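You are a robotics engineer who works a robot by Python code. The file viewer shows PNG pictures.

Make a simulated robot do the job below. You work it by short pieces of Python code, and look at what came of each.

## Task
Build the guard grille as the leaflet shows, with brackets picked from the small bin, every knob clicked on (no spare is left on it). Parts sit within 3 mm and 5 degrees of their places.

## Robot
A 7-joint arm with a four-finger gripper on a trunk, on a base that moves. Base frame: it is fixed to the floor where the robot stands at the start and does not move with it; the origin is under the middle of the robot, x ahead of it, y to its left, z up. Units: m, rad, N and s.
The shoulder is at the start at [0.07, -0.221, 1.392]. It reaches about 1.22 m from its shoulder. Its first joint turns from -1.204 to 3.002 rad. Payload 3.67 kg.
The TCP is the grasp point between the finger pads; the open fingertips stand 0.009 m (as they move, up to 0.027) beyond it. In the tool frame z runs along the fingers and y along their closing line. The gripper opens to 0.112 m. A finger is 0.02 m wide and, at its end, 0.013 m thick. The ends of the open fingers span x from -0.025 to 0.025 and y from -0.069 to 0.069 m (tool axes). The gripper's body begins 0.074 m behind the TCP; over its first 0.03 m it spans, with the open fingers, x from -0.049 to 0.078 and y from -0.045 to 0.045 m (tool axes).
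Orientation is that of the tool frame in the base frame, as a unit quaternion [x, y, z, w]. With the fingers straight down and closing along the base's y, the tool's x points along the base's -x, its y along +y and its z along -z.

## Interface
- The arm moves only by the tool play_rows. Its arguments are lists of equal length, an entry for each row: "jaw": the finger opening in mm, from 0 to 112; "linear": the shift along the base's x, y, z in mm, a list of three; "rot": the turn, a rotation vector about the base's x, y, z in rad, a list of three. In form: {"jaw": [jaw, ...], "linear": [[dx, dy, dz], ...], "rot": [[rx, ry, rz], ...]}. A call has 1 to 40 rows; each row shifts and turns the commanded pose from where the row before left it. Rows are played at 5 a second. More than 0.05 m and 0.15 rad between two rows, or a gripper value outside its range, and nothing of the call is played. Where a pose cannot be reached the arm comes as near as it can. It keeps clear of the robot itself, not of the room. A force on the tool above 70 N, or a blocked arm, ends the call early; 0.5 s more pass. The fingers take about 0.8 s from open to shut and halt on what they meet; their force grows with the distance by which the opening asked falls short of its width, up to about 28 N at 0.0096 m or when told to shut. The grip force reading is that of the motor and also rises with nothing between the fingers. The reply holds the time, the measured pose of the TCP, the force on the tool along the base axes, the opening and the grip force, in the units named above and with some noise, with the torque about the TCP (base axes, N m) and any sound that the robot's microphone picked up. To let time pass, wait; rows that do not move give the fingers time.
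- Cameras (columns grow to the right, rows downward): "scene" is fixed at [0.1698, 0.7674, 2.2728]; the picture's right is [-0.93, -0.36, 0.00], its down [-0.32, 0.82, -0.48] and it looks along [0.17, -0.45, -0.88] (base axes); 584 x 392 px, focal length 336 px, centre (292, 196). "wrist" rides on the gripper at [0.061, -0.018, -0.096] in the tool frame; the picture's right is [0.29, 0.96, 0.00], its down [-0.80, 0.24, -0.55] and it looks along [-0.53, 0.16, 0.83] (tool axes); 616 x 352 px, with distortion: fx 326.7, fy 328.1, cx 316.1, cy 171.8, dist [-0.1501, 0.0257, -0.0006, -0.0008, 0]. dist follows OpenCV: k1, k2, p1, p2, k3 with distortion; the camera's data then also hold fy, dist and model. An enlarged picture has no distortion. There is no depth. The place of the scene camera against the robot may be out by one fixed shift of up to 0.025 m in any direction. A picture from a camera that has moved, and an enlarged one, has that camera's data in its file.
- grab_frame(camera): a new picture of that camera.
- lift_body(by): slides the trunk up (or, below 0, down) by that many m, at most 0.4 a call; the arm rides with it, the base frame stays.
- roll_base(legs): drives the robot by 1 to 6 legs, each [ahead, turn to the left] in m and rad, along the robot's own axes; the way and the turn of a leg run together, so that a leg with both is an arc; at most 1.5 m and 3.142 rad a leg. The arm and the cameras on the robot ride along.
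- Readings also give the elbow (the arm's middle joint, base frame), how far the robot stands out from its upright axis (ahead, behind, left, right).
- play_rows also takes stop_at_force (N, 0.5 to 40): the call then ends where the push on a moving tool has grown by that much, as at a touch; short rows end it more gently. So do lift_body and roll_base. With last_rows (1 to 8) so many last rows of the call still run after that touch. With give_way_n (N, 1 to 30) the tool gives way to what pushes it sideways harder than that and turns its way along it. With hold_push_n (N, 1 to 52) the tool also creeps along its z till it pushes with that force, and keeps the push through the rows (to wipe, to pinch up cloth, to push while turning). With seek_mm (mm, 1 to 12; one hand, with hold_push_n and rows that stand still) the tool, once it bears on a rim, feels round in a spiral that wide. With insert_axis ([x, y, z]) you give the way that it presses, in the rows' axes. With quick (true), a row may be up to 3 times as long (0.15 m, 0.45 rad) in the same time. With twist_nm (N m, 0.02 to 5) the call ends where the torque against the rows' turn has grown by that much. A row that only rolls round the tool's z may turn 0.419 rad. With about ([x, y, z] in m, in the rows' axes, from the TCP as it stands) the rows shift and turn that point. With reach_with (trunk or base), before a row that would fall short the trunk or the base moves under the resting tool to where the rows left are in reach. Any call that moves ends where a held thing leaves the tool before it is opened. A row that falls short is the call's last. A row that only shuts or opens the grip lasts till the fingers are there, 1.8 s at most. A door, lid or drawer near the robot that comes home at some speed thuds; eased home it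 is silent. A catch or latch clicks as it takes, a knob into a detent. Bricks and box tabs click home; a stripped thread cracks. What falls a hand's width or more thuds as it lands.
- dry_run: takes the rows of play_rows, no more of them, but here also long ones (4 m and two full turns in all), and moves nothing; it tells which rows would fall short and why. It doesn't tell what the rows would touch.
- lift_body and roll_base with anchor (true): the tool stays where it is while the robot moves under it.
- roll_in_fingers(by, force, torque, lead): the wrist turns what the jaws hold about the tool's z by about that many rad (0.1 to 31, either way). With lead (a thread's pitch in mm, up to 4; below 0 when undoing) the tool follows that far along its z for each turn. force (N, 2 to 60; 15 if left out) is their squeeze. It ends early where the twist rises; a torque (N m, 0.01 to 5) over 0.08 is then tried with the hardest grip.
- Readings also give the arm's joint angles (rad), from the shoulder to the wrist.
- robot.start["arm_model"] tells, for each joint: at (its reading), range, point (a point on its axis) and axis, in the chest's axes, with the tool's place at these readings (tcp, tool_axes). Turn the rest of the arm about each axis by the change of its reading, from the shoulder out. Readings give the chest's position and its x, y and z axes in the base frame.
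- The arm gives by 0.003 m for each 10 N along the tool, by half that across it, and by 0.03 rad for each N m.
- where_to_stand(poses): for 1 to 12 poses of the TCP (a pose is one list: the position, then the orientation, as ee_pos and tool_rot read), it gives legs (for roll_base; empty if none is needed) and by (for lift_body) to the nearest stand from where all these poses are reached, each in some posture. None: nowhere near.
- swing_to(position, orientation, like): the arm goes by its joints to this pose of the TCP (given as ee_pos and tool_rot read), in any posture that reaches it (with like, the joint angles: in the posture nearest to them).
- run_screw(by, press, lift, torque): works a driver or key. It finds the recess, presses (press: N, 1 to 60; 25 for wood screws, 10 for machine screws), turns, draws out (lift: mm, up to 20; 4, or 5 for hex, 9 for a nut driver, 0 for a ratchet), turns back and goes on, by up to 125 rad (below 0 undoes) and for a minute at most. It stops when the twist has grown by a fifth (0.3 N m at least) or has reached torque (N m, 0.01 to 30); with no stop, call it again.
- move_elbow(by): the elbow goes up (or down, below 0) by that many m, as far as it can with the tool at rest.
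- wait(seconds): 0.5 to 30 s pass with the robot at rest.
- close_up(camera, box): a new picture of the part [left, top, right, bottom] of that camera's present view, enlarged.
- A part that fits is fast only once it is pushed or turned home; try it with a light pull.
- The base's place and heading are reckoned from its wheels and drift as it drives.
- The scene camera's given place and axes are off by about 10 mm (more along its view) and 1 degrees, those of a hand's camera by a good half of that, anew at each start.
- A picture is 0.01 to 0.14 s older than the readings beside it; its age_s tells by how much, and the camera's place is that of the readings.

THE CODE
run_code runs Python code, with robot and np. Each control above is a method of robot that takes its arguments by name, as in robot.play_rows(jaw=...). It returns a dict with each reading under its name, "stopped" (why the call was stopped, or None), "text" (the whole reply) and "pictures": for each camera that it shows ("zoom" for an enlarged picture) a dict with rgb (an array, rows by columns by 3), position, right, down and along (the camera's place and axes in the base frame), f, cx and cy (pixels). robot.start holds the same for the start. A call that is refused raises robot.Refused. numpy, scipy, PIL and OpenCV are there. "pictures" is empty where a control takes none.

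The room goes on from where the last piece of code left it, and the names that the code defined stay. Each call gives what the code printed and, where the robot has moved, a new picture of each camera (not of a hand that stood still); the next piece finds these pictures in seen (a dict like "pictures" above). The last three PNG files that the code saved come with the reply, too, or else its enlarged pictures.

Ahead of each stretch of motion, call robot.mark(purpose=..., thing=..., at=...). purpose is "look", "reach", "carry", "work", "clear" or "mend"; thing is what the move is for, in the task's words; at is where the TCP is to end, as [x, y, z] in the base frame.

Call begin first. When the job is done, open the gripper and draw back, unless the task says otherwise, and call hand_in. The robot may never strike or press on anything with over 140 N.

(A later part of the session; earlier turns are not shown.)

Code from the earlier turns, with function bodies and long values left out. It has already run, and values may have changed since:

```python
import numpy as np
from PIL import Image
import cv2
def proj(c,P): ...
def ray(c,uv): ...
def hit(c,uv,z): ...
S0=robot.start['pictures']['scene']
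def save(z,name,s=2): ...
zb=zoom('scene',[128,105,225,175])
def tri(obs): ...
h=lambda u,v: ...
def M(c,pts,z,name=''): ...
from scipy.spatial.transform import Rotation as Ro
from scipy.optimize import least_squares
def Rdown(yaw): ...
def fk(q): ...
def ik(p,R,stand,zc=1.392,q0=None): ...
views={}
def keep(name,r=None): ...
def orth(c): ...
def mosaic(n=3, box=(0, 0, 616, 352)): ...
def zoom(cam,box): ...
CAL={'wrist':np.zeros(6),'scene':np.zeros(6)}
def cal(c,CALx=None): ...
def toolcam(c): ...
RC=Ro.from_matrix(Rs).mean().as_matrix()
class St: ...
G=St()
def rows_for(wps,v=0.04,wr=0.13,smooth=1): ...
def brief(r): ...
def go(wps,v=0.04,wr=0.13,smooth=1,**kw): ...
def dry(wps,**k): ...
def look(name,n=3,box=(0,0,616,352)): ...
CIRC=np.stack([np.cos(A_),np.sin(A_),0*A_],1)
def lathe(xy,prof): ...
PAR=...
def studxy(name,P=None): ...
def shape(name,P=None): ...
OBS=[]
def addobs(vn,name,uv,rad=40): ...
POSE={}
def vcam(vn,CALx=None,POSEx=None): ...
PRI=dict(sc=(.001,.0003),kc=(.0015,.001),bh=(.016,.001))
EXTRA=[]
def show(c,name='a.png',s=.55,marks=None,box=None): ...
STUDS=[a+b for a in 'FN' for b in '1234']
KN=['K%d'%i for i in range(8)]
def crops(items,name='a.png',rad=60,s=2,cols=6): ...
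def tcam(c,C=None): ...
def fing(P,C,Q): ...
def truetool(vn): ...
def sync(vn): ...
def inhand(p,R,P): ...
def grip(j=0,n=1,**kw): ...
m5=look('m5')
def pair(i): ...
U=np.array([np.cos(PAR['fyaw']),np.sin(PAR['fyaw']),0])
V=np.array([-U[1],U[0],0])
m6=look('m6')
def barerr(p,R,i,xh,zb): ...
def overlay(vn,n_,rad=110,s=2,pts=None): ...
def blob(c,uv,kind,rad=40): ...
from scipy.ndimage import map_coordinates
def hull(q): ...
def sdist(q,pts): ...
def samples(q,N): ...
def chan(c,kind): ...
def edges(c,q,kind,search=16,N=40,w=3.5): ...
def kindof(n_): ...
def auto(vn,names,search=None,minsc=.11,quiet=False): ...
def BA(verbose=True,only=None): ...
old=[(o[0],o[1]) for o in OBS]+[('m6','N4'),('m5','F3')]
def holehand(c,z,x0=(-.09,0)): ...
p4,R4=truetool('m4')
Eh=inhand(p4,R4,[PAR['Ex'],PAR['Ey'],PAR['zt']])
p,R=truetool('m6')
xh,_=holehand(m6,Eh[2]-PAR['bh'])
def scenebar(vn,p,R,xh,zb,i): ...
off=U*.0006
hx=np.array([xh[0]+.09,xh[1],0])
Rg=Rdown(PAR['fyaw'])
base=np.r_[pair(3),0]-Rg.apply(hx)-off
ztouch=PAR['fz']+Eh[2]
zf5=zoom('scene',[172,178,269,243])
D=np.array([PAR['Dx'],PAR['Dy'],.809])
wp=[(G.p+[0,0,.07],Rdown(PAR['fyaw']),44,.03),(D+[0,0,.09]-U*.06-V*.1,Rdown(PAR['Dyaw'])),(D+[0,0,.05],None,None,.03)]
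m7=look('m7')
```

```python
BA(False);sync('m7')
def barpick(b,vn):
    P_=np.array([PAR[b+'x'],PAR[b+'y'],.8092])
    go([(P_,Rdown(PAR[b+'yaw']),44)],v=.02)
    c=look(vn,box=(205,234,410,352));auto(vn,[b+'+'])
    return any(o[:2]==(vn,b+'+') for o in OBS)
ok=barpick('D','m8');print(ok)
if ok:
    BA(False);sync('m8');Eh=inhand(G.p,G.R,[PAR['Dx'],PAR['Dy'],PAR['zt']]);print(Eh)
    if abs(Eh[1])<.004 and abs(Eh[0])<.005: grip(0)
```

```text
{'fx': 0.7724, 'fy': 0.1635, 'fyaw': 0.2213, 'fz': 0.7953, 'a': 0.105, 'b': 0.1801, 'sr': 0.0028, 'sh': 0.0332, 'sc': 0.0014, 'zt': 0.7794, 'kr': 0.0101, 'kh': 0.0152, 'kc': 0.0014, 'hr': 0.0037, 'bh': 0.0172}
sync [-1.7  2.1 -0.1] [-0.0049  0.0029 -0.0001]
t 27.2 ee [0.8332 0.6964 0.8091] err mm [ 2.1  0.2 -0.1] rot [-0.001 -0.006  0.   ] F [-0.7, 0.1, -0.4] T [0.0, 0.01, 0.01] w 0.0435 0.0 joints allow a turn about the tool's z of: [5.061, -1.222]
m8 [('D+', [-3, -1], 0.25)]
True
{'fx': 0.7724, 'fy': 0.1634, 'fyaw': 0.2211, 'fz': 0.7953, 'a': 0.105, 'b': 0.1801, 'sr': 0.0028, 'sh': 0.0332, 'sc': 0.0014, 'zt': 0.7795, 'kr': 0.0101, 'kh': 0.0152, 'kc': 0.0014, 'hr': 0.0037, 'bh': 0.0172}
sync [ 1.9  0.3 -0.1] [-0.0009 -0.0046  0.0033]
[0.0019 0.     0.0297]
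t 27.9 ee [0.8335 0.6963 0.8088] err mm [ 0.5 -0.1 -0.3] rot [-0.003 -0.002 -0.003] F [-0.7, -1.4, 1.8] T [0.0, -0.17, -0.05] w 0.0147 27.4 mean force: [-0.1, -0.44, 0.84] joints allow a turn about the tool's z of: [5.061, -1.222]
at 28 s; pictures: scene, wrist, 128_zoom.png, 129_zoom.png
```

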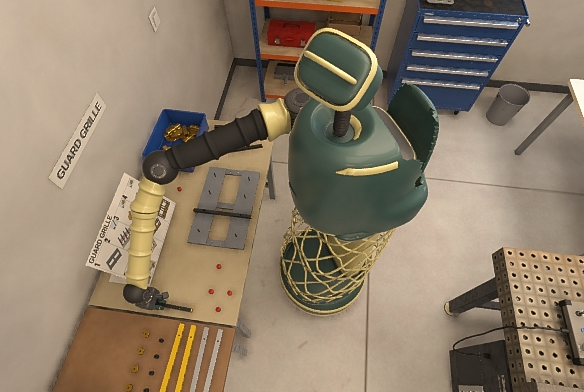

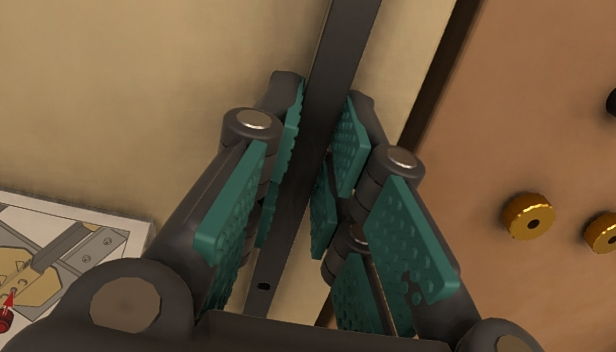

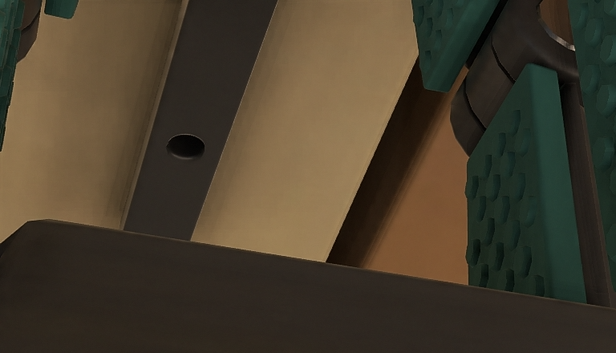

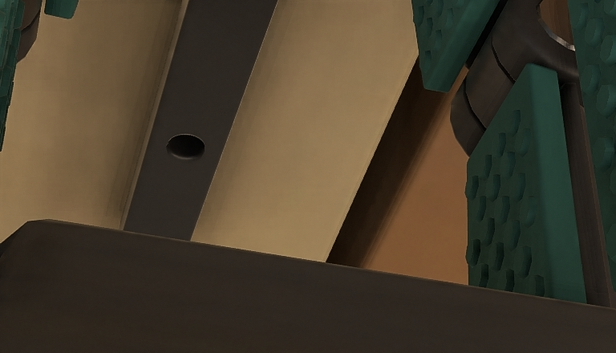

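```python
def tiny(): Image.fromarray(np.zeros((2,2,3),'u1')).save('t.png')
def setUV():
    global U,V
    U=np.array([np.cos(PAR['fyaw']),np.sin(PAR['fyaw']),0]);V=np.array([-U[1],U[0],0])
def scenebar(vn,p,R,xh,zb,i):
    cs=vcam(vn);out=[]
    for n_,s in (('F%d'%i,0),('N%d'%i,.18)):
        q=p+R.apply([xh[0]+s,xh[1],zb-PAR['bh']]);S=lambda x:proj(cs,lathe(x,[(PAR['hr'],q[2])]))
        pts,t,sc,fr=edges(views[vn],S(q[:2]),'hole',7,24,2)
        if len(pts)<8: out.append([np.nan]*3);continue
        x=least_squares(lambda x:sdist(S(x),pts),hit(cs,pts.mean(0),q[2])[:2],x_scale=.001).x
        e=np.r_[x-studxy(n_),0];out.append([e@U*1000,e@V*1000,sc])
    return np.array(out)
def barcheck(i,vn):
    global xh,ew,es
    c=look(vn);auto(vn,[s for s in STUDS if int(s[1])!=i and int(s[1]) not in DONE]+['K0','K1','K5'],minsc=.2)
    BA(False);setUV();sync(vn)
    xh,e=holehand(c,Eh[2]-PAR['bh'],(Eh[0]-.09,0));ew=barerr(G.p,G.R,i,xh,Eh[2]);print(xh,e,'\nwrist',ew)
    uv=proj(vcam('zf') if False else cal(dict(S0,cam='scene')),np.r_[pair(i),.84]);z=zoom('scene',[int(uv[0])-48,int(uv[1])-32,int(uv[0])+49,int(uv[1])+33]);views[vn+'s']=z
    es=scenebar(vn+'s',G.p,G.R,xh,Eh[2],i);print('scene',es);save(z,'b.png',1)
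def barlower(i,du,dv,dyaw):
    # du,dv,dyaw: measured errors of the bar (mm, mm, rad)
    cen=np.array([xh[0]+.09,xh[1],Eh[2]]);now=G.p+G.R.apply(cen)
    yaw=np.arctan2(*(-G.R.apply([1,0,0]))[[1,0]]);Rg=Rdown(yaw-dyaw)
    tg=now-U*du/1000-V*dv/1000-Rg.apply(cen);zt_=PAR['fz']+Eh[2]
    r=go([([tg[0],tg[1],G.p[2]-.004],Rg,0),([tg[0],tg[1],zt_-.003],None)],v=.005,smooth=0,stop_at_force=8)
    print('seat z',zt_);return r
DONE=[3];setUV()
tgt=np.r_[pair(4),PAR['fz']+PAR['sh']+.008+Eh[2]]+U*Eh[0]
robot.mark(purpose='carry',thing='second bar onto its studs',at=[tgt[0],tgt[1],.824])
r=go([(G.p+[0,0,.04],None,0,.03),(G.p+[0,0,.085]-U*.13-V*.04,None),(tgt+[0,0,.02],Rdown(PAR['fyaw'])),(tgt,None,None,.012)])
barcheck(4,'m9')
```

```text
t 31.9 ee [0.7404 0.3152 0.8659] err mm [ 0.6 -2.3 -0.3] rot [ 0.004 -0.004 -0.003] F [-0.6, 0.0, -2.0] T [0.0, 0.0, 0.0] w 0.0147 28.0 joints allow a turn about the tool's z of: [4.189, -4.887]
m9 [('K0', [0, 0], 0.25), ('K5', [-1, 0], 0.25)]
{'fx': 0.7725, 'fy': 0.1634, 'fyaw': 0.2211, 'fz': 0.7954, 'a': 0.105, 'b': 0.1801, 'sr': 0.0028, 'sh': 0.0332, 'sc': 0.0014, 'zt': 0.7795, 'kr': 0.0101, 'kh': 0.0156, 'kc': 0.0018, 'hr': 0.0037, 'bh': 0.0173}
sync [ 0.4 -2.4 -0.1] [ 0.0043 -0.0055 -0.0023]
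[-0.0879  0.0001  0.0036] 0.51862565450247 
wrist [[-0.1226 -2.4853  8.389 ]
 [-0.1185 -2.0682  7.2502]]
scene [[ 0.0526 -3.4118  0.25  ]
 [ 0.2316 -3.3362  0.25  ]]
at 32 s; pictures: scene, wrist, b.png
```

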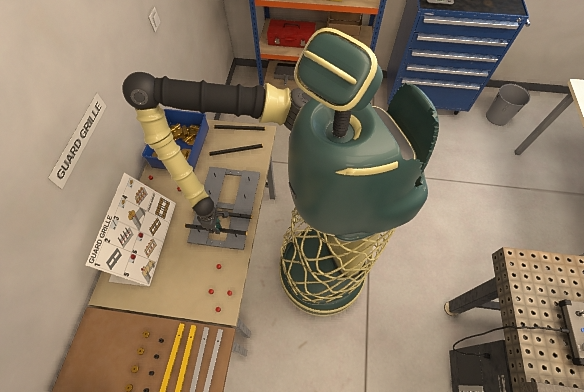

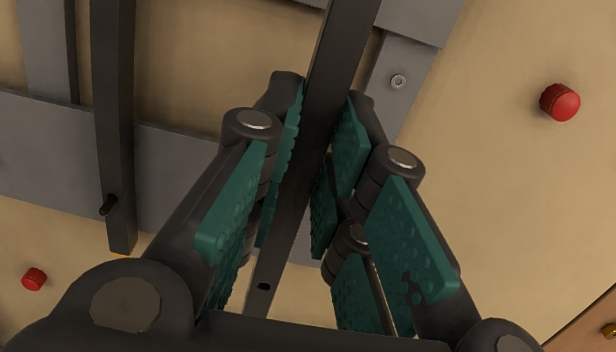

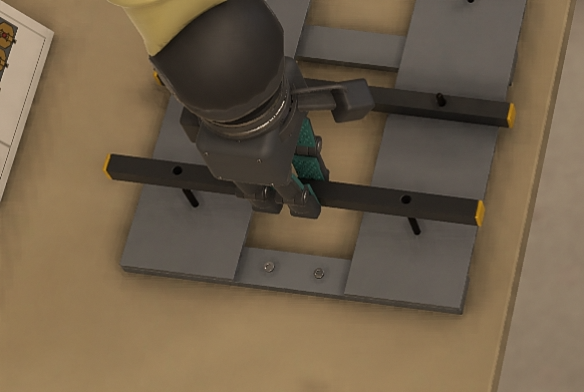

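```python
def autolower(i):
    e=(ew[:,:2]+es[:,:2])/2 if np.isfinite(es).all() else ew[:,:2]
    return barlower(i,e[:,0].mean(),e[:,1].mean(),(e[0,1]-e[1,1])/180)
r=autolower(4);tiny()
```

```text
t 34.2 ee [0.7399 0.3177 0.8244] err mm [ 0.2 -0.2  2.3] rot [-0.002 -0.004  0.   ] F [-0.6, -4.0, 5.7] T [-0.03, -0.31, 0.05] w 0.0147 28.0 joints allow a turn about the tool's z of: [4.363, -4.712]
seat z 0.825052022464733
at 34 s; pictures: scene, wrist
```

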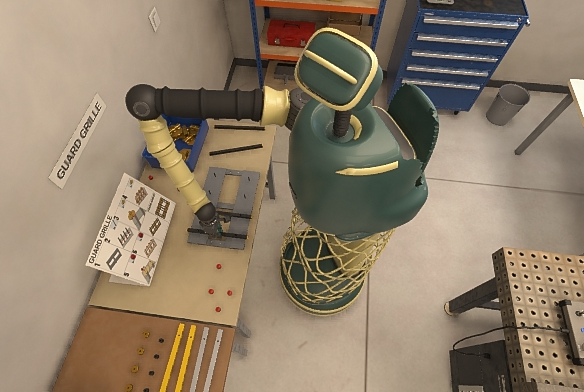

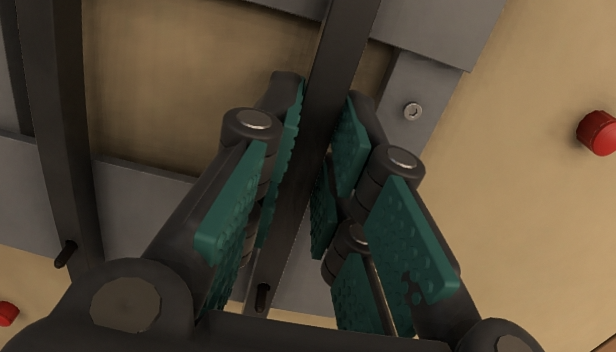

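```python
def tobar(b,name,prev,vn):
    robot.mark(purpose='clear',thing=prev,at=(G.p+[0,0,.06]).tolist())
    grip(44)
    D=np.array([PAR[b+'x'],PAR[b+'y'],.809])
    robot.mark(purpose='reach',thing=name,at=D.tolist())
    d=(D-G.p)*[1,1,0];d/=np.linalg.norm(d)
    r=go([(G.p+[0,0,.07],Rdown(PAR['fyaw']),44,.03),(D+[0,0,.085]-d*.05,Rdown(PAR[b+'yaw'])),(D+[0,0,.05],None,None,.03)])
    c=look(vn);auto(vn,[b+'+']+[s for s in STUDS if int(s[1]) not in DONE],minsc=.2)
    show(c,marks=proj(vcam(vn),shape(b+'+'))[::4],s=.35)
DONE=[3,4]
tobar('B','third bar','second bar','m10')
```

```text
t 36.0 ee [0.7397 0.3185 0.8295] err mm [-0.   0.6  7.4] rot [ 0.    -0.002  0.   ] F [-0.2, 0.6, 0.3] T [-0.02, 0.03, 0.0] w 0.0438 0.0 mean force: [-0.17, 0.05, -0.4] joints allow a turn about the tool's z of: [4.189, -4.712]
t 41.0 ee [ 0.8712 -0.1686  0.8579] err mm [ 1.7  0.7 -1.1] rot [-0.002  0.006 -0.005] F [-0.7, -1.2, 0.7] T [-0.02, 0.01, -0.02] w 0.0437 0.1 joints allow a turn about the tool's z of: [5.236, -4.712]
m10 [('B+', [1, 1], 0.25)]
at 41 s; pictures: scene, wrist, a.png
```

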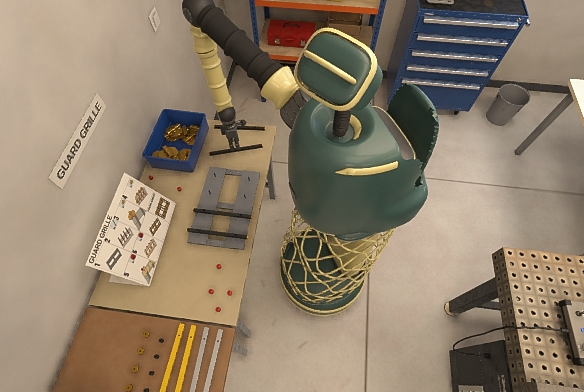

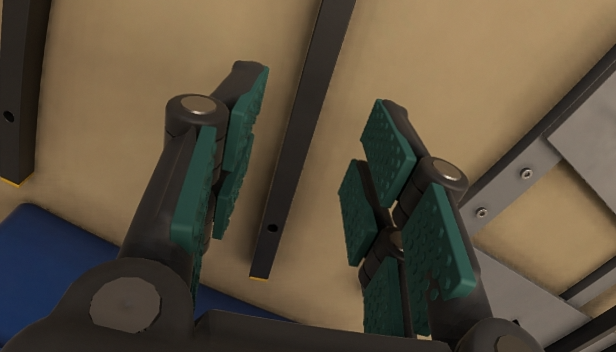

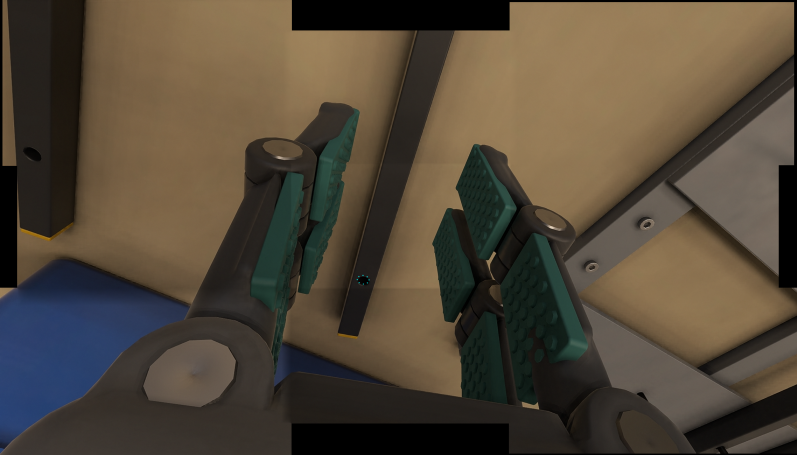

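```python
def barfetch(b,name,i,v0,v1,v2):
    global Eh
    BA(False);sync(v0)
    ok=barpick(b,v1)
    if not ok: return False
    BA(False);sync(v1);Eh=inhand(G.p,G.R,[PAR[b+'x'],PAR[b+'y'],PAR['zt']]);print(Eh)
    if not(abs(Eh[1])<.004 and abs(Eh[0])<.005): return False
    r=grip(0)
    if not .012<r['gripper_width']<.018: return False
    tgt=np.r_[pair(i),PAR['fz']+PAR['sh']+.008+Eh[2]]+U*Eh[0]
    robot.mark(purpose='carry',thing=name+' onto its studs',at=[tgt[0],tgt[1],.824])
    go([(G.p+[0,0,.07],None,0,.03),(tgt+[0,0,.02],Rdown(PAR['fyaw'])),(tgt,None,None,.012)])
    barcheck(i,v2);return True
auto('m10',['A+'])
print(barfetch('B','third bar',2,'m10','m11','m12'))
```

```text
m10 [('A+', [3, 7], 0.25)]
{'fx': 0.7726, 'fy': 0.1634, 'fyaw': 0.2216, 'fz': 0.7955, 'a': 0.105, 'b': 0.18, 'sr': 0.0028, 'sh': 0.0331, 'sc': 0.0014, 'zt': 0.7796, 'kr': 0.0101, 'kh': 0.0156, 'kc': 0.0018, 'hr': 0.0037, 'bh': 0.0173}
sync [ 0.9  0.5 -1.1] [-0.0035  0.0054 -0.0048]
t 42.4 ee [ 0.8696 -0.1704  0.8116] err mm [-0.2 -1.2  2.4] rot [ 0.002 -0.006  0.004] F [-0.1, -0.3, -0.4] T [0.01, -0.02, 0.01] w 0.0437 0.1 joints allow a turn about the tool's z of: [5.236, -4.712]
m11 [('B+', [3, 2], 0.25)]
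{'fx': 0.7726, 'fy': 0.1635, 'fyaw': 0.2217, 'fz': 0.7955, 'a': 0.1049, 'b': 0.18, 'sr': 0.0028, 'sh': 0.0331, 'sc': 0.0014, 'zt': 0.7796, 'kr': 0.0101, 'kh': 0.0156, 'kc': 0.0018, 'hr': 0.0037, 'bh': 0.0173}
sync [ 0.5 -1.7  2.3] [ 0.0003 -0.0005  0.0026]
[-0.0006  0.0019  0.0319]
t 43.6 ee [ 0.8708 -0.1703  0.8102] err mm [ 0.6  0.6 -1.3] rot [ 0.001 -0.003  0.002] F [0.1, -1.2, 0.7] T [0.01, 0.02, 0.04] w 0.0153 27.9 mean force: [0.11, -0.02, 0.75] joints allow a turn about the tool's z of: [5.236, -4.712]
t 46.8 ee [0.7796 0.1159 0.8672] err mm [-4.   3.7 -1.3] rot [ 0.    -0.002  0.001] F [-0.6, -0.4, -1.5] T [0.02, -0.01, -0.01] w 0.0153 28.0 joints allow a turn about the tool's z of: [4.363, -4.538]
m12 [('F1', [-3, -6], 0.25)]
{'fx': 0.7726, 'fy': 0.1634, 'fyaw': 0.2217, 'fz': 0.7955, 'a': 0.105, 'b': 0.18, 'sr': 0.0028, 'sh': 0.0332, 'sc': 0.0014, 'zt': 0.7796, 'kr': 0.0101, 'kh': 0.0156, 'kc': 0.0018, 'hr': 0.0037, 'bh': 0.0173}
sync [-3.2  4.4 -0.9] [ 0.0018 -0.0023  0.002 ]
[-0.0914  0.0003  0.0036] 0.5320469694324016 
wrist [[-1.1008  5.564   7.3492]
 [-1.0998  5.2134  6.8753]]
scene [[-1.6675  4.3674  0.25  ]
 [-1.7889  3.9092  0.25  ]]
True
at 47 s; pictures: scene, wrist, b.png
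```

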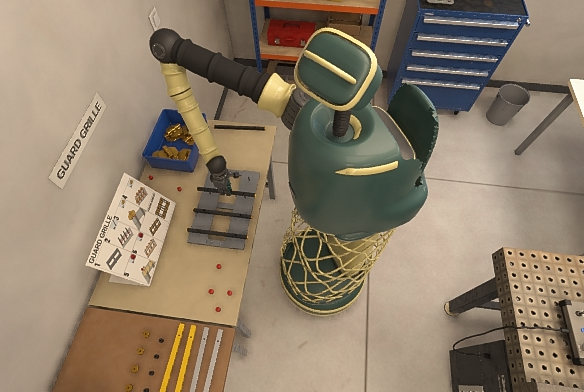

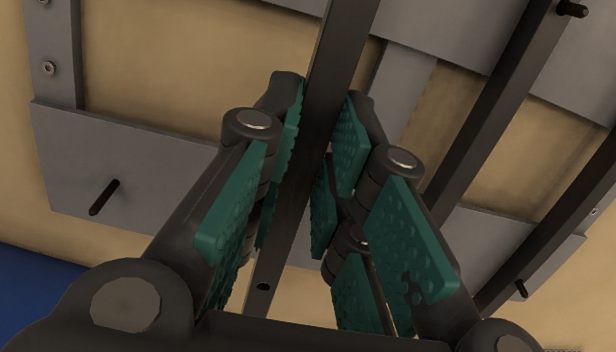

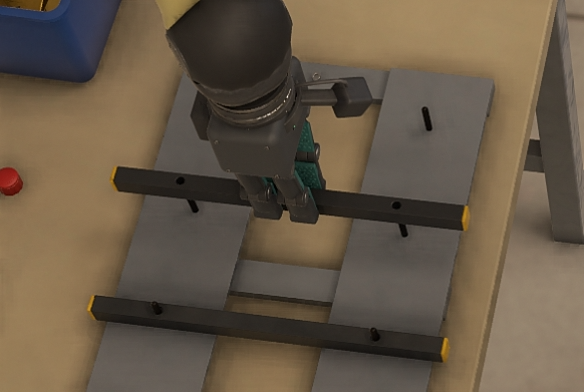

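```python
def barlower(i,du,dv,dyaw):
    cen=np.array([xh[0]+.09,xh[1],Eh[2]]);now=G.p+G.R.apply(cen)
    yaw=np.arctan2(*(-G.R.apply([1,0,0]))[[1,0]]);Rg=Rdown(yaw-dyaw)
    tg=now-U*du/1000-V*dv/1000-Rg.apply(cen);zt_=PAR['fz']+Eh[2]
    r=go([([tg[0],tg[1],G.p[2]-.002],Rg,0,.003),([tg[0],tg[1],G.p[2]-.004],None,0,.002),([tg[0],tg[1],zt_-.003],None)],v=.005,smooth=0,stop_at_force=7)
    print('seat z',zt_);return r
r=autolower(2);tiny()
```

```text
STOPPED stopped in row 11: the force on the tool changed by as much as was asked; the commanded pose now lies on the row's line, as far along as the tool got
t 49.8 ee [0.7836 0.1111 0.8265] err mm [0. 0. 0.] rot [0. 0. 0.] F [0.8, 3.3, -3.4] T [0.07, 0.01, -0.03] w 0.0153 28.0 joints allow a turn about the tool's z of: [4.363, -4.538] stopped in row 11: the force on the tool changed by as much as was asked; the commanded pose now lies on the row's line, as far along as the tool got
seat z 0.8273825835160429
at 50 s; pictures: scene, wrist
```

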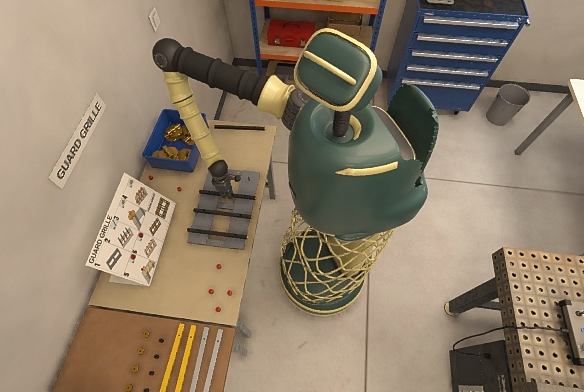

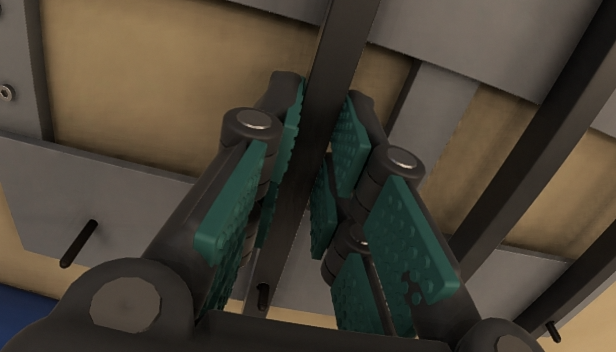

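```python
DONE=[2,3,4]
tobar('A','fourth bar','third bar','m13')
if any(o[:2]==('m13','A+') for o in OBS): print(barfetch('A','fourth bar',1,'m13','m14','m15'))
```

```text
t 51.1 ee [0.7839 0.1094 0.8284] err mm [ 0.3 -1.7  1.9] rot [0. 0. 0.] F [0.1, 0.2, 0.0] T [-0.02, 0.0, 0.01] w 0.0435 0.0 mean force: [-0.06, 0.48, -0.38] joints allow a turn about the tool's z of: [4.363, -4.538]
t 55.0 ee [ 0.9195 -0.3185  0.8594] err mm [ 2.4 -1.   0.4] rot [-0.003  0.004 -0.011] F [-0.2, 0.0, 0.6] T [0.0, 0.0, 0.01] w 0.0435 0.1 joints allow a turn about the tool's z of: [5.061, -3.491]
m13 [('A+', [0, -2], 0.25)]
{'fx': 0.7725, 'fy': 0.1634, 'fyaw': 0.2216, 'fz': 0.7955, 'a': 0.105, 'b': 0.18, 'sr': 0.0028, 'sh': 0.0332, 'sc': 0.0014, 'zt': 0.7796, 'kr': 0.0101, 'kh': 0.0156, 'kc': 0.0018, 'hr': 0.0037, 'bh': 0.0173}
sync [ 2.4 -1.4  0.8] [-0.0023  0.002  -0.0077]
t 56.9 ee [ 0.9169 -0.316   0.8111] err mm [-0.1  1.5  1.9] rot [-0.002  0.002 -0.   ] F [0.0, -0.4, 0.1] T [0.03, 0.01, -0.01] w 0.0435 0.1 joints allow a turn about the tool's z of: [5.236, -3.491]
m14 [('A+', [0, 1], 0.25)]
{'fx': 0.7726, 'fy': 0.1635, 'fyaw': 0.2218, 'fz': 0.7955, 'a': 0.1049, 'b': 0.18, 'sr': 0.0028, 'sh': 0.0331, 'sc': 0.0014, 'zt': 0.7796, 'kr': 0.0101, 'kh': 0.0156, 'kc': 0.0018, 'hr': 0.0037, 'bh': 0.0173}
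sync [0.1 1.4 2.2] [-0.0017  0.0045  0.0008]
[ 0.0002 -0.0012  0.0318]
t 57.9 ee [ 0.9166 -0.3147  0.8123] err mm [-0.5  1.4  0.9] rot [ 0.002 -0.008  0.005] F [0.7, 0.0, 1.6] T [0.03, -0.17, 0.06] w 0.0149 27.9 mean force: [0.2, 0.01, 0.56] joints allow a turn about the tool's z of: [5.236, -3.491]
t 62.0 ee [0.8064 0.0105 0.8683] err mm [-1.   0.6 -0.2] rot [0.002 0.    0.003] F [-0.9, -0.1, -1.4] T [-0.02, 0.01, -0.01] w 0.0149 27.9 joints allow a turn about the tool's z of: [4.538, -4.538]
m15 []
{'fx': 0.7726, 'fy': 0.1635, 'fyaw': 0.2218, 'fz': 0.7955, 'a': 0.1049, 'b': 0.18, 'sr': 0.0028, 'sh': 0.0331, 'sc': 0.0014, 'zt': 0.7796, 'kr': 0.0101, 'kh': 0.0156, 'kc': 0.0018, 'hr': 0.0037, 'bh': 0.0173}
sync [-1.5  0.2  0.4] [ 0.0017 -0.0031  0.0038]
[-0.0895 -0.      0.0036] 0.4509012714830011 
wrist [[-1.5424  0.826   8.6695]
 [-1.54    0.1489  8.0524]]
scene [[-0.9154  1.0788  0.25  ]
 [-0.8185 -0.0445  0.25  ]]
True
at 62 s; pictures: scene, wrist, a.png, b.png
```

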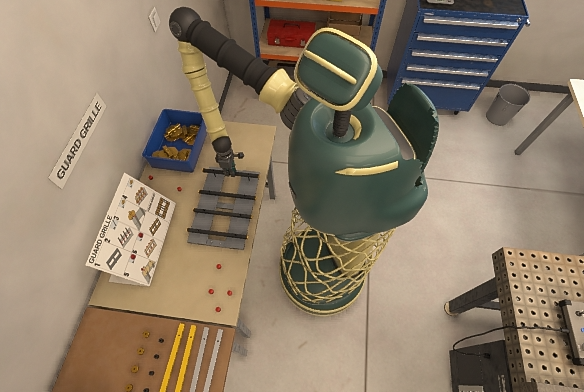

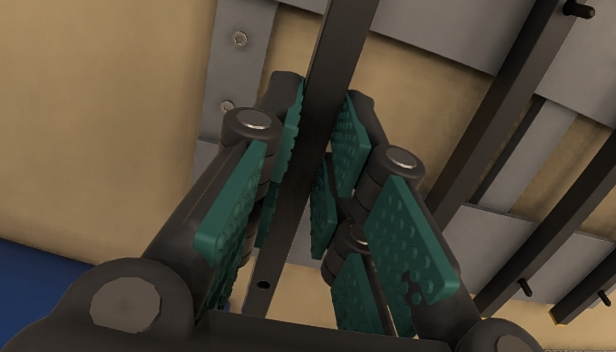

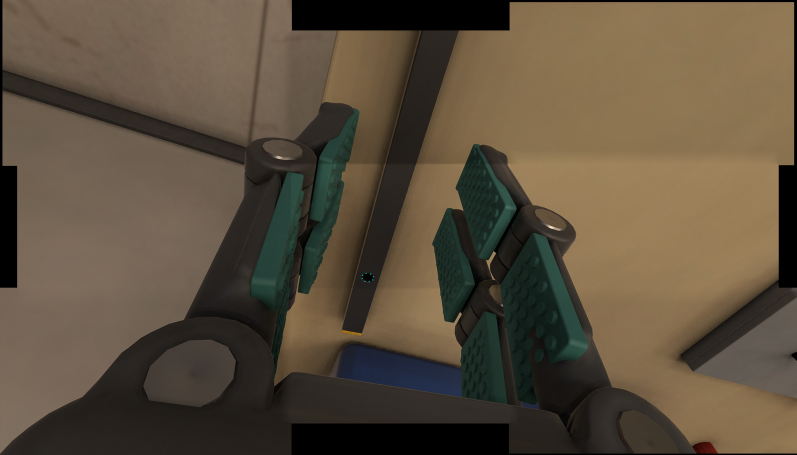

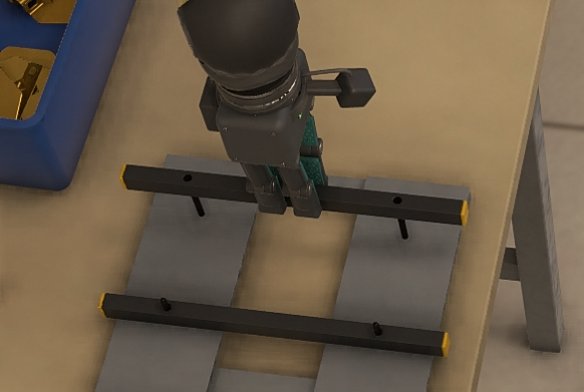

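```python
r=autolower(1)
zb2=zoom('scene',[130,107,227,172]);views['zb2']=zb2
acc=[zb2['rgb'].astype('f4')]+[zoom('scene',[130,107,227,172])['rgb'].astype('f4') for i in range(3)]
zb2['rgb']=np.mean(acc,0).astype('u1')
show(zb2,'b.png',3,box=(130,70,440,330))
```

```text
STOPPED stopped in row 11: the force on the tool changed by as much as was asked; the commanded pose now lies on the row's line, as far along as the tool got
t 64.9 ee [0.8073 0.0093 0.8276] err mm [0. 0. 0.] rot [0. 0. 0.] F [-1.9, -1.2, -2.2] T [-0.05, 0.04, -0.03] w 0.0149 27.8 joints allow a turn about the tool's z of: [4.538, -4.538] stopped in row 11: the force on the tool changed by as much as was asked; the commanded pose now lies on the row's line, as far along as the tool got
seat z 0.827301368553517
at 65 s; pictures: scene, wrist, b.png
```

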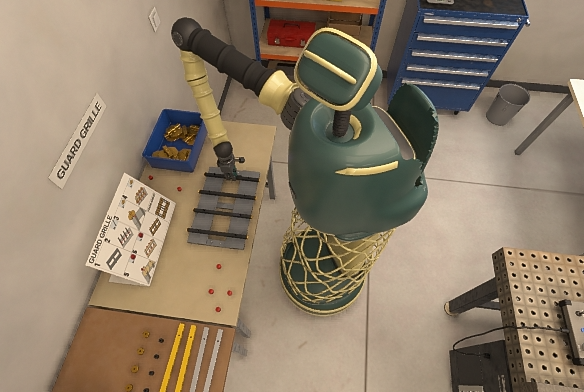

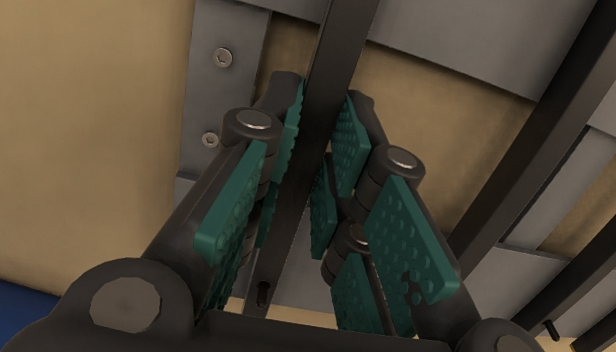

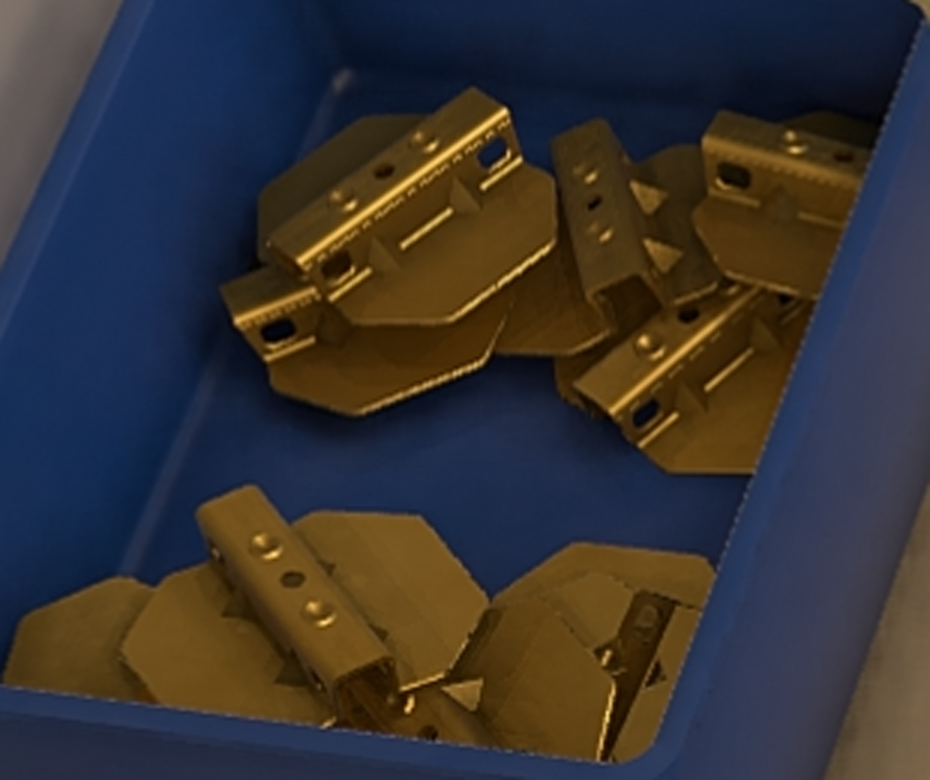

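```python
views['zb']=zb
cb=vcam('zb');c0=vcam('m0')
E_=[(c0,(1060,392),1,1),(c0,(690,741),1,1),(c0,(1060,336),0,-1),(c0,(730,5),0,-1),(c0,(650,745),0,1),(c0,(622,718),0,1),
(cb,h(240,572),1,1),(cb,h(680,625),1,1),(cb,h(722,600),0,-1),(cb,h(890,128),0,-1),(cb,h(878,105),1,-1),(cb,h(470,57),1,-1),(cb,h(437,75),0,1),(cb,h(221,548),0,1)]
def fb(x):
    u=np.array([np.cos(x[2]),np.sin(x[2]),0]);ax=[u,np.array([-u[1],u[0],0])]
    return [((hit(c,uv,x[5])-[x[0],x[1],0])@ax[a]-s*x[3+a])*1000 for c,uv,a,s in E_]
s=least_squares(fb,[1.16,-.07,.22,.11,.15,.9]);BIN=s.x;print(BIN,np.round(s.fun,1))
for p_ in [(305,698),(772,757),(949,258)]:
    q=hit(cb,h(*p_),.7796)-[BIN[0],BIN[1],0];print(Ro.from_euler('z',-BIN[2]).apply(q))
c2=vcam('zb2');z3=lambda u,v:((u+.5)/3-.5+130,(v+.5)/3-.5+70)
for n_,a,b in [('hole',(178,132),(385,172)),('d1',(139,76),(426,141)),('d2',(212,186),(344,196)),('w',(385,163),(452,321)),('w',(318,25),(556,243)),('w',(372,210),(352,323)),('b6d',(716,445),(319,611)),('b7h',(835,402),(429,733))]:
    print(n_,tri([(c0,a),(c2,z3(*b))]))
```

```text
[ 1.17   -0.0879  0.2042  0.1162  0.1567  0.8873] [ 0.5  0.2  0.2  0.8  1.6 -2.7  0.1 -0.9 -1.7  0.6  0.7 -0.7 -0.6  1.6]
[0.1164 0.1555 0.7796]
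[-0.1161  0.1552  0.7796]
[-0.1174 -0.1526  0.7796]
hole (array([ 1.2446, -0.1565,  0.8316]), array([0.0001, 0.0001]))
d1 (array([ 1.2382, -0.1711,  0.8327]), array([0.0003, 0.0003]))
d2 (array([ 1.2474, -0.1405,  0.8365]), array([0.0004, 0.0004]))
w (array([ 1.2048, -0.1201,  0.819 ]), array([0.0003, 0.0003]))
w (array([ 1.1841, -0.1535,  0.8257]), array([0.0006, 0.0006]))
w (array([ 1.2408, -0.1179,  0.8009]), array([0.0042, 0.0042]))
b6d (array([1.164 , 0.0069, 0.8517]), array([0.0001, 0.0001]))
b7h (array([1.1292, 0.0204, 0.8256]), array([0.0001, 0.0001]))
at 65 s; pictures: none, as the robot has not moved
```

```python
print([hit(c2,z3(*p_),.8525) for p_ in [(265,545),(293,579),(319,611)]])
robot.mark(purpose='clear',thing='fourth bar',at=(G.p+[0,0,.06]).tolist())
grip(84)
DONE=[1,2,3,4]
robot.mark(purpose='reach',thing='first bracket',at=[1.178,0.0,.86])
wp=[(G.p+[0,0,.06],Rdown(.22),84,.03),((.95,0.0,.97),Rdown(0)),((1.115,0.0,.98),Rdown(-.3))]
dry(wp)
r=go(wp)
c=look('n0');show(c,s=.62)
```

```text
[array([ 1.1907, -0.0081,  0.8525]), array([ 1.1766, -0.0002,  0.8525]), array([1.1635, 0.0072, 0.8525])]
t 66.7 ee [0.8081 0.0091 0.8299] err mm [ 0.8 -0.2  2.3] rot [-0.008 -0.003 -0.002] F [0.1, 0.4, 0.4] T [0.04, 0.0, -0.01] w 0.0836 0.1 mean force: [-0.26, 0.02, -0.24] joints allow a turn about the tool's z of: [4.538, -4.538]
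13 every row is in reach
t 69.9 ee [ 1.1146 -0.0007  0.9834] err mm [-0.4 -0.7  3.4] rot [-0.006  0.001 -0.005] F [0.0, -0.1, -0.2] T [-0.06, -0.04, -0.02] w 0.0836 0.1 joints allow a turn about the tool's z of: [3.491, -4.189]
at 70 s; pictures: scene, wrist, a.png
```

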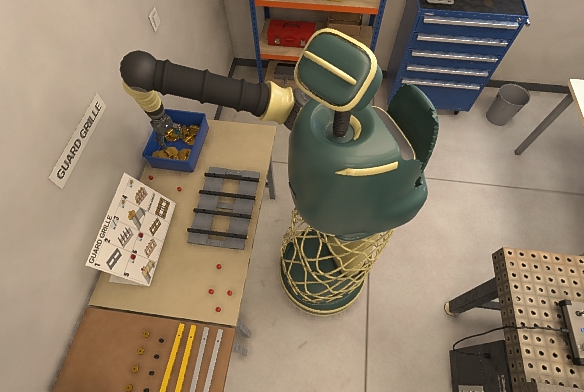

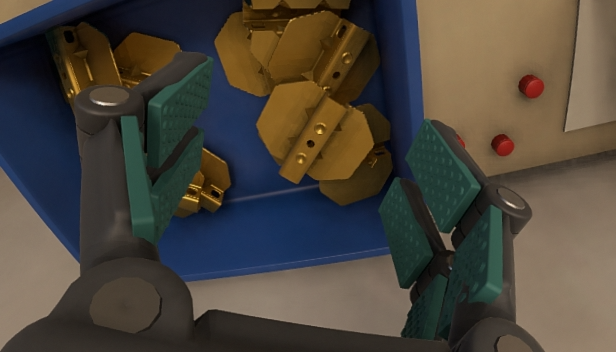

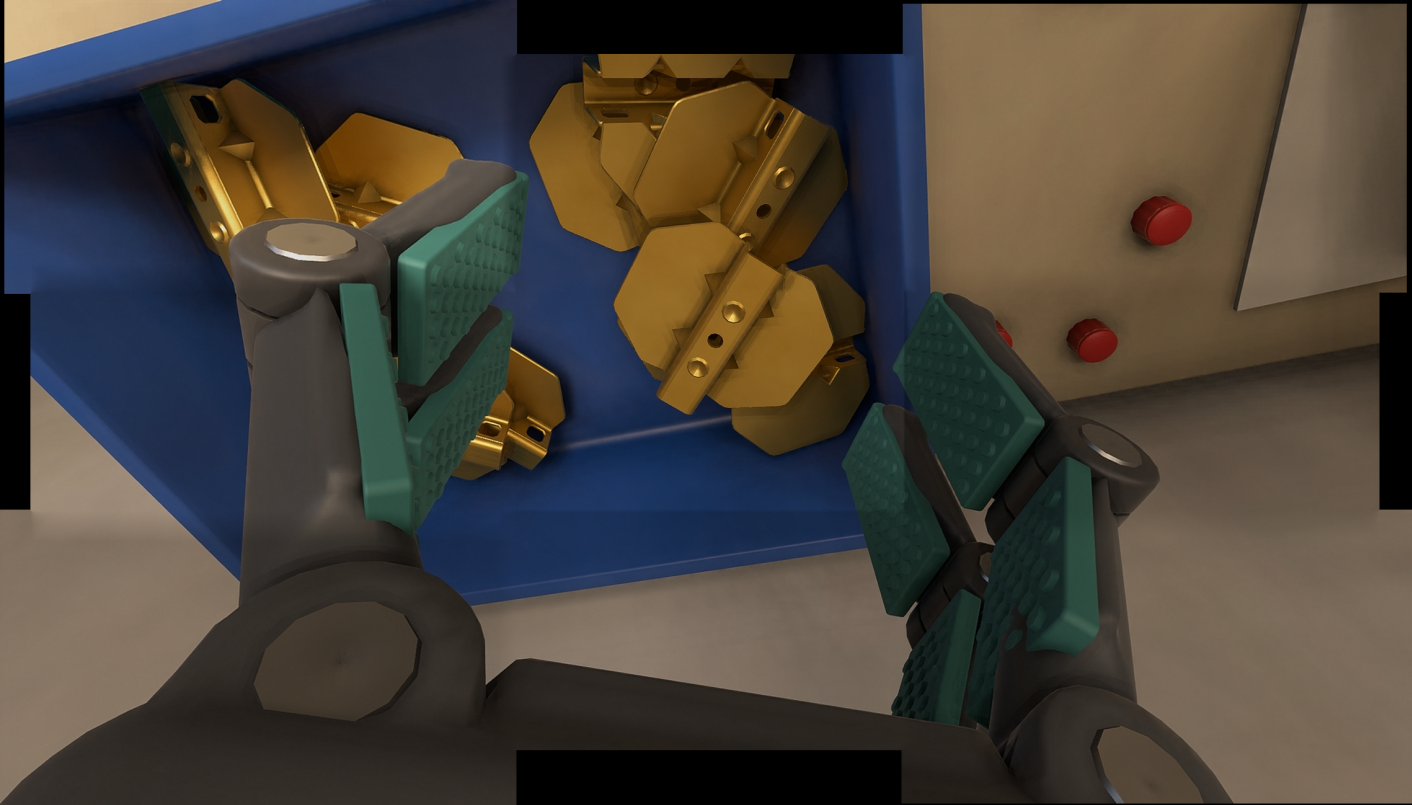

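```python
auto('n0',['K5','K6','K7']);BA(False);sync('n0')
def gshow(c,box,s,name,step=50,gam=.8,marks=None,lines=None):
    im=c['rgb'][max(box[1],0):box[3],max(box[0],0):box[2]];x0,y0=max(box[0],0),max(box[1],0)
    im=cv2.resize(im,None,fx=s,fy=s,interpolation=cv2.INTER_CUBIC if s>=1 else cv2.INTER_AREA);im=np.clip((im/255.)**gam*280,0,255).astype('u1')
    T=lambda p:((np.asarray(p)-[x0,y0]+.5)*s-.5)
    if lines is not None:
        for l in lines: cv2.polylines(im,[(np.clip(T(l),-1e4,1e4)*8).astype('i4')],False,(0,255,255),1,cv2.LINE_AA,3)
    if name: Image.fromarray(im).save(name)
    return im
gshow(views['n0'],(950,100,1450,760),1.6,'a.png');
```

```text
n0 [('K6', [0, -1], 0.25), ('K7', [0, 0], 0.25)]
{'fx': 0.7725, 'fy': 0.1634, 'fyaw': 0.2217, 'fz': 0.7955, 'a': 0.1049, 'b': 0.18, 'sr': 0.0028, 'sh': 0.0332, 'sc': 0.0014, 'zt': 0.7796, 'kr': 0.0101, 'kh': 0.0156, 'kc': 0.0017, 'hr': 0.0037, 'bh': 0.0173}
sync [ 0.6 -0.1  3.8] [-0.0047  0.0003 -0.0007]
at 70 s; pictures: a.png
```

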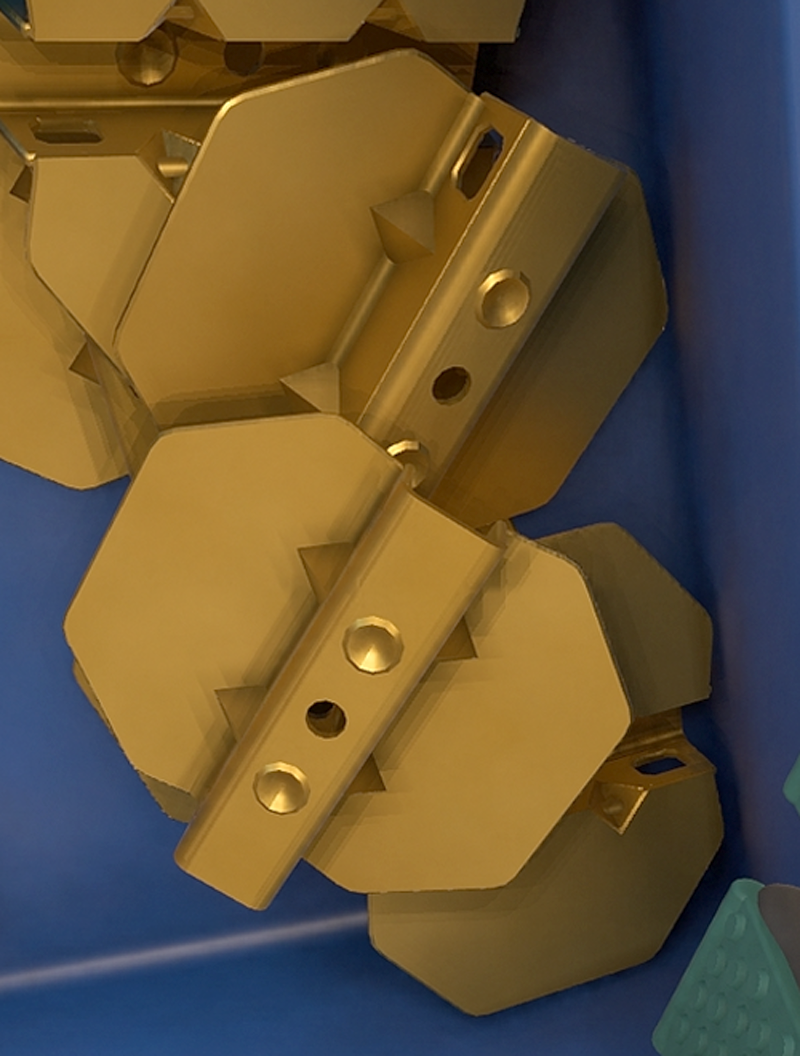

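```python
DIM=dict(d=.016,L=.04,W=.01,H=.018,xi=.038,yi=.026,xo=.02,yo=.05)
def kp(name,D=None):
    D=D or DIM;t=name[0];sx=1 if name[1:2]=='+' else -1;sy=1 if name[2:3]=='+' else -1
    return np.array({'h':(0,0,0),'d':(sx*D['d'],0,0),'c':(sx*D['L'],sy*D['W'],-.001),'i':(sx*D['xi'],sy*D['yi'],-D['H']),'o':(sx*D['xo'],sy*D['yo'],-D['H'])}[t],float)
def bp(x,P): return Ro.from_rotvec(x[3:6]).apply(P)+x[:3]
cr=lambda o,s:(lambda u,v:((u+.5)/s-.5+o[0],(v+.5)/s-.5+o[1]))
n0c=cr((950,100),1.6)
KP={'b6':[('n0',k,n0c(*v)) for k,v in {'h':(325,718),'d-':(372,645),'d+':(281,787),'o--':(160,431),'o+-':(63,632),'i--':(340,413),'o-+':(634,718),'o++':(505,886),'i-+':(582,566),'i++':(340,890),'c+-':(175,860),'c++':(262,910),'c--':(412,490),'c-+':(502,545)}.items()]
 +[('zb2',k,z3(*v)) for k,v in {'h':(293,579),'d+':(265,545),'d-':(319,611),'o+-':(420,516),'o--':(490,608),'i+-':(310,511),'i--':(452,678),'o++':(120,650),'i++':(160,578),'c++':(198,508),'c+-':(252,485)}.items()]+[('m0','d-',(716,445))],
 'b7':[('n0',k,n0c(*v)) for k,v in {'h':(451,384),'d-':(503,298),'d+':(405,462),'o--':(228,98),'o+-':(116,345),'i--':(416,48),'o-+':(668,320),'o++':(548,505),'i-+':(640,178),'c--':(535,120),'c-+':(622,172)}.items()]+[('m0','h',(835,402)),('m0','d-',(876,401)),('zb2','h',z3(429,733))],
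 'b1':[('zb2',k,z3(*v)) for k,v in {'h':(385,172),'d-':(426,141),'d+':(344,196),'o-+':(556,243),'o++':(452,321),'i++':(352,323),'i-+':(553,170),'o+-':(260,195),'o--':(370,117)}.items()]+[('m0',k,v) for k,v in {'h':(178,132),'d-':(139,76),'d+':(212,186),'o++':(385,163),'o-+':(318,25),'o--':(80,88),'o+-':(168,212)}.items()]}
B={'b6':np.r_[1.177,0,.852,0,0,-.52],'b7':np.r_[1.129,.02,.8256,0,0,-.5],'b1':np.r_[1.2446,-.1565,.8316,0,0,1.3]}
cams={v:vcam(v) for v in ('n0','m0','zb2')}
def ff(x):
    D=dict(zip(DIM,x[:8]));return np.concatenate([(proj(cams[v],bp(x[8+6*i:14+6*i],kp(k,D)))-uv)*(1.5 if v=='zb2' else .6) for i,b in enumerate(KP) for v,k,uv in KP[b]])
s=least_squares(ff,np.r_[list(DIM.values()),np.concatenate([B[b] for b in KP])],loss='soft_l1',x_scale=.01)
DIM=dict(zip(DIM,map(float,s.x[:8])));print(DIM,np.abs(s.fun).mean(),np.abs(s.fun).max())
for i,b in enumerate(KP): B[b]=s.x[8+6*i:14+6*i]
def binfo(b):
    R=Ro.from_rotvec(B[b][3:]);print(b,B[b][:3],'x',R.apply([1,0,0]),'z',R.apply([0,0,1]),'tilt',round(np.degrees(np.arccos(R.apply([0,0,1])[2])),1))
for b in B: binfo(b)
def wire():
    D=DIM;L=[]
    for sy in (1,-1):
        L.append(np.array([(D['L'],sy*(D['W']+.001),-D['H']),(D['xi'],sy*D['yi'],-D['H']),(D['xo'],sy*D['yo'],-D['H']),(-D['xo'],sy*D['yo'],-D['H']),(-D['xi'],sy*D['yi'],-D['H']),(-D['L'],sy*(D['W']+.001),-D['H'])]))
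        L.append(np.array([(sy*D['L'],-D['W']-.001,-D['H']),(sy*D['L'],-D['W']-.0005,-.002),(sy*D['L'],-D['W']+.0015,0),(sy*D['L'],D['W']-.0015,0),(sy*D['L'],D['W']+.0005,-.002),(sy*D['L'],D['W']+.001,-D['H'])]))
        L.append(np.r_[CIRC,CIRC[:1]]*.005+[sy*D['d'],0,0])
    L.append(np.r_[CIRC,CIRC[:1]]*.0036)
    return L
def wl(c,bs): return [proj(c,bp(B[b] if isinstance(b,str) else b,l)) for b in bs for l in wire()]
gshow(views['n0'],(950,100,1450,760),1.3,'a.png',lines=wl(cams['n0'],['b6','b7']));
```

```text
{'d': 0.015854269011995357, 'L': 0.040728404847166666, 'W': 0.008750709406500976, 'H': 0.01982450062459304, 'xi': 0.03964239257757425, 'yi': 0.023702346807496284, 'xo': 0.02065039185460166, 'yo': 0.04775803989160145} 0.8471893804526 6.0329736164974745
b6 [ 1.1785 -0.0012  0.8502] x [ 0.8623 -0.5062 -0.0105] z [-0.075  -0.1482  0.9861] tilt 9.6
b7 [1.1307 0.0203 0.823 ] x [ 0.8717 -0.4901  0.004 ] z [0.1802 0.328  0.9273] tilt 22.0
b1 [ 1.2439 -0.1564  0.8329] x [0.3413 0.939  0.0422] z [ 0.1003 -0.081   0.9917] tilt 7.4
at 70 s; pictures: a.png
```

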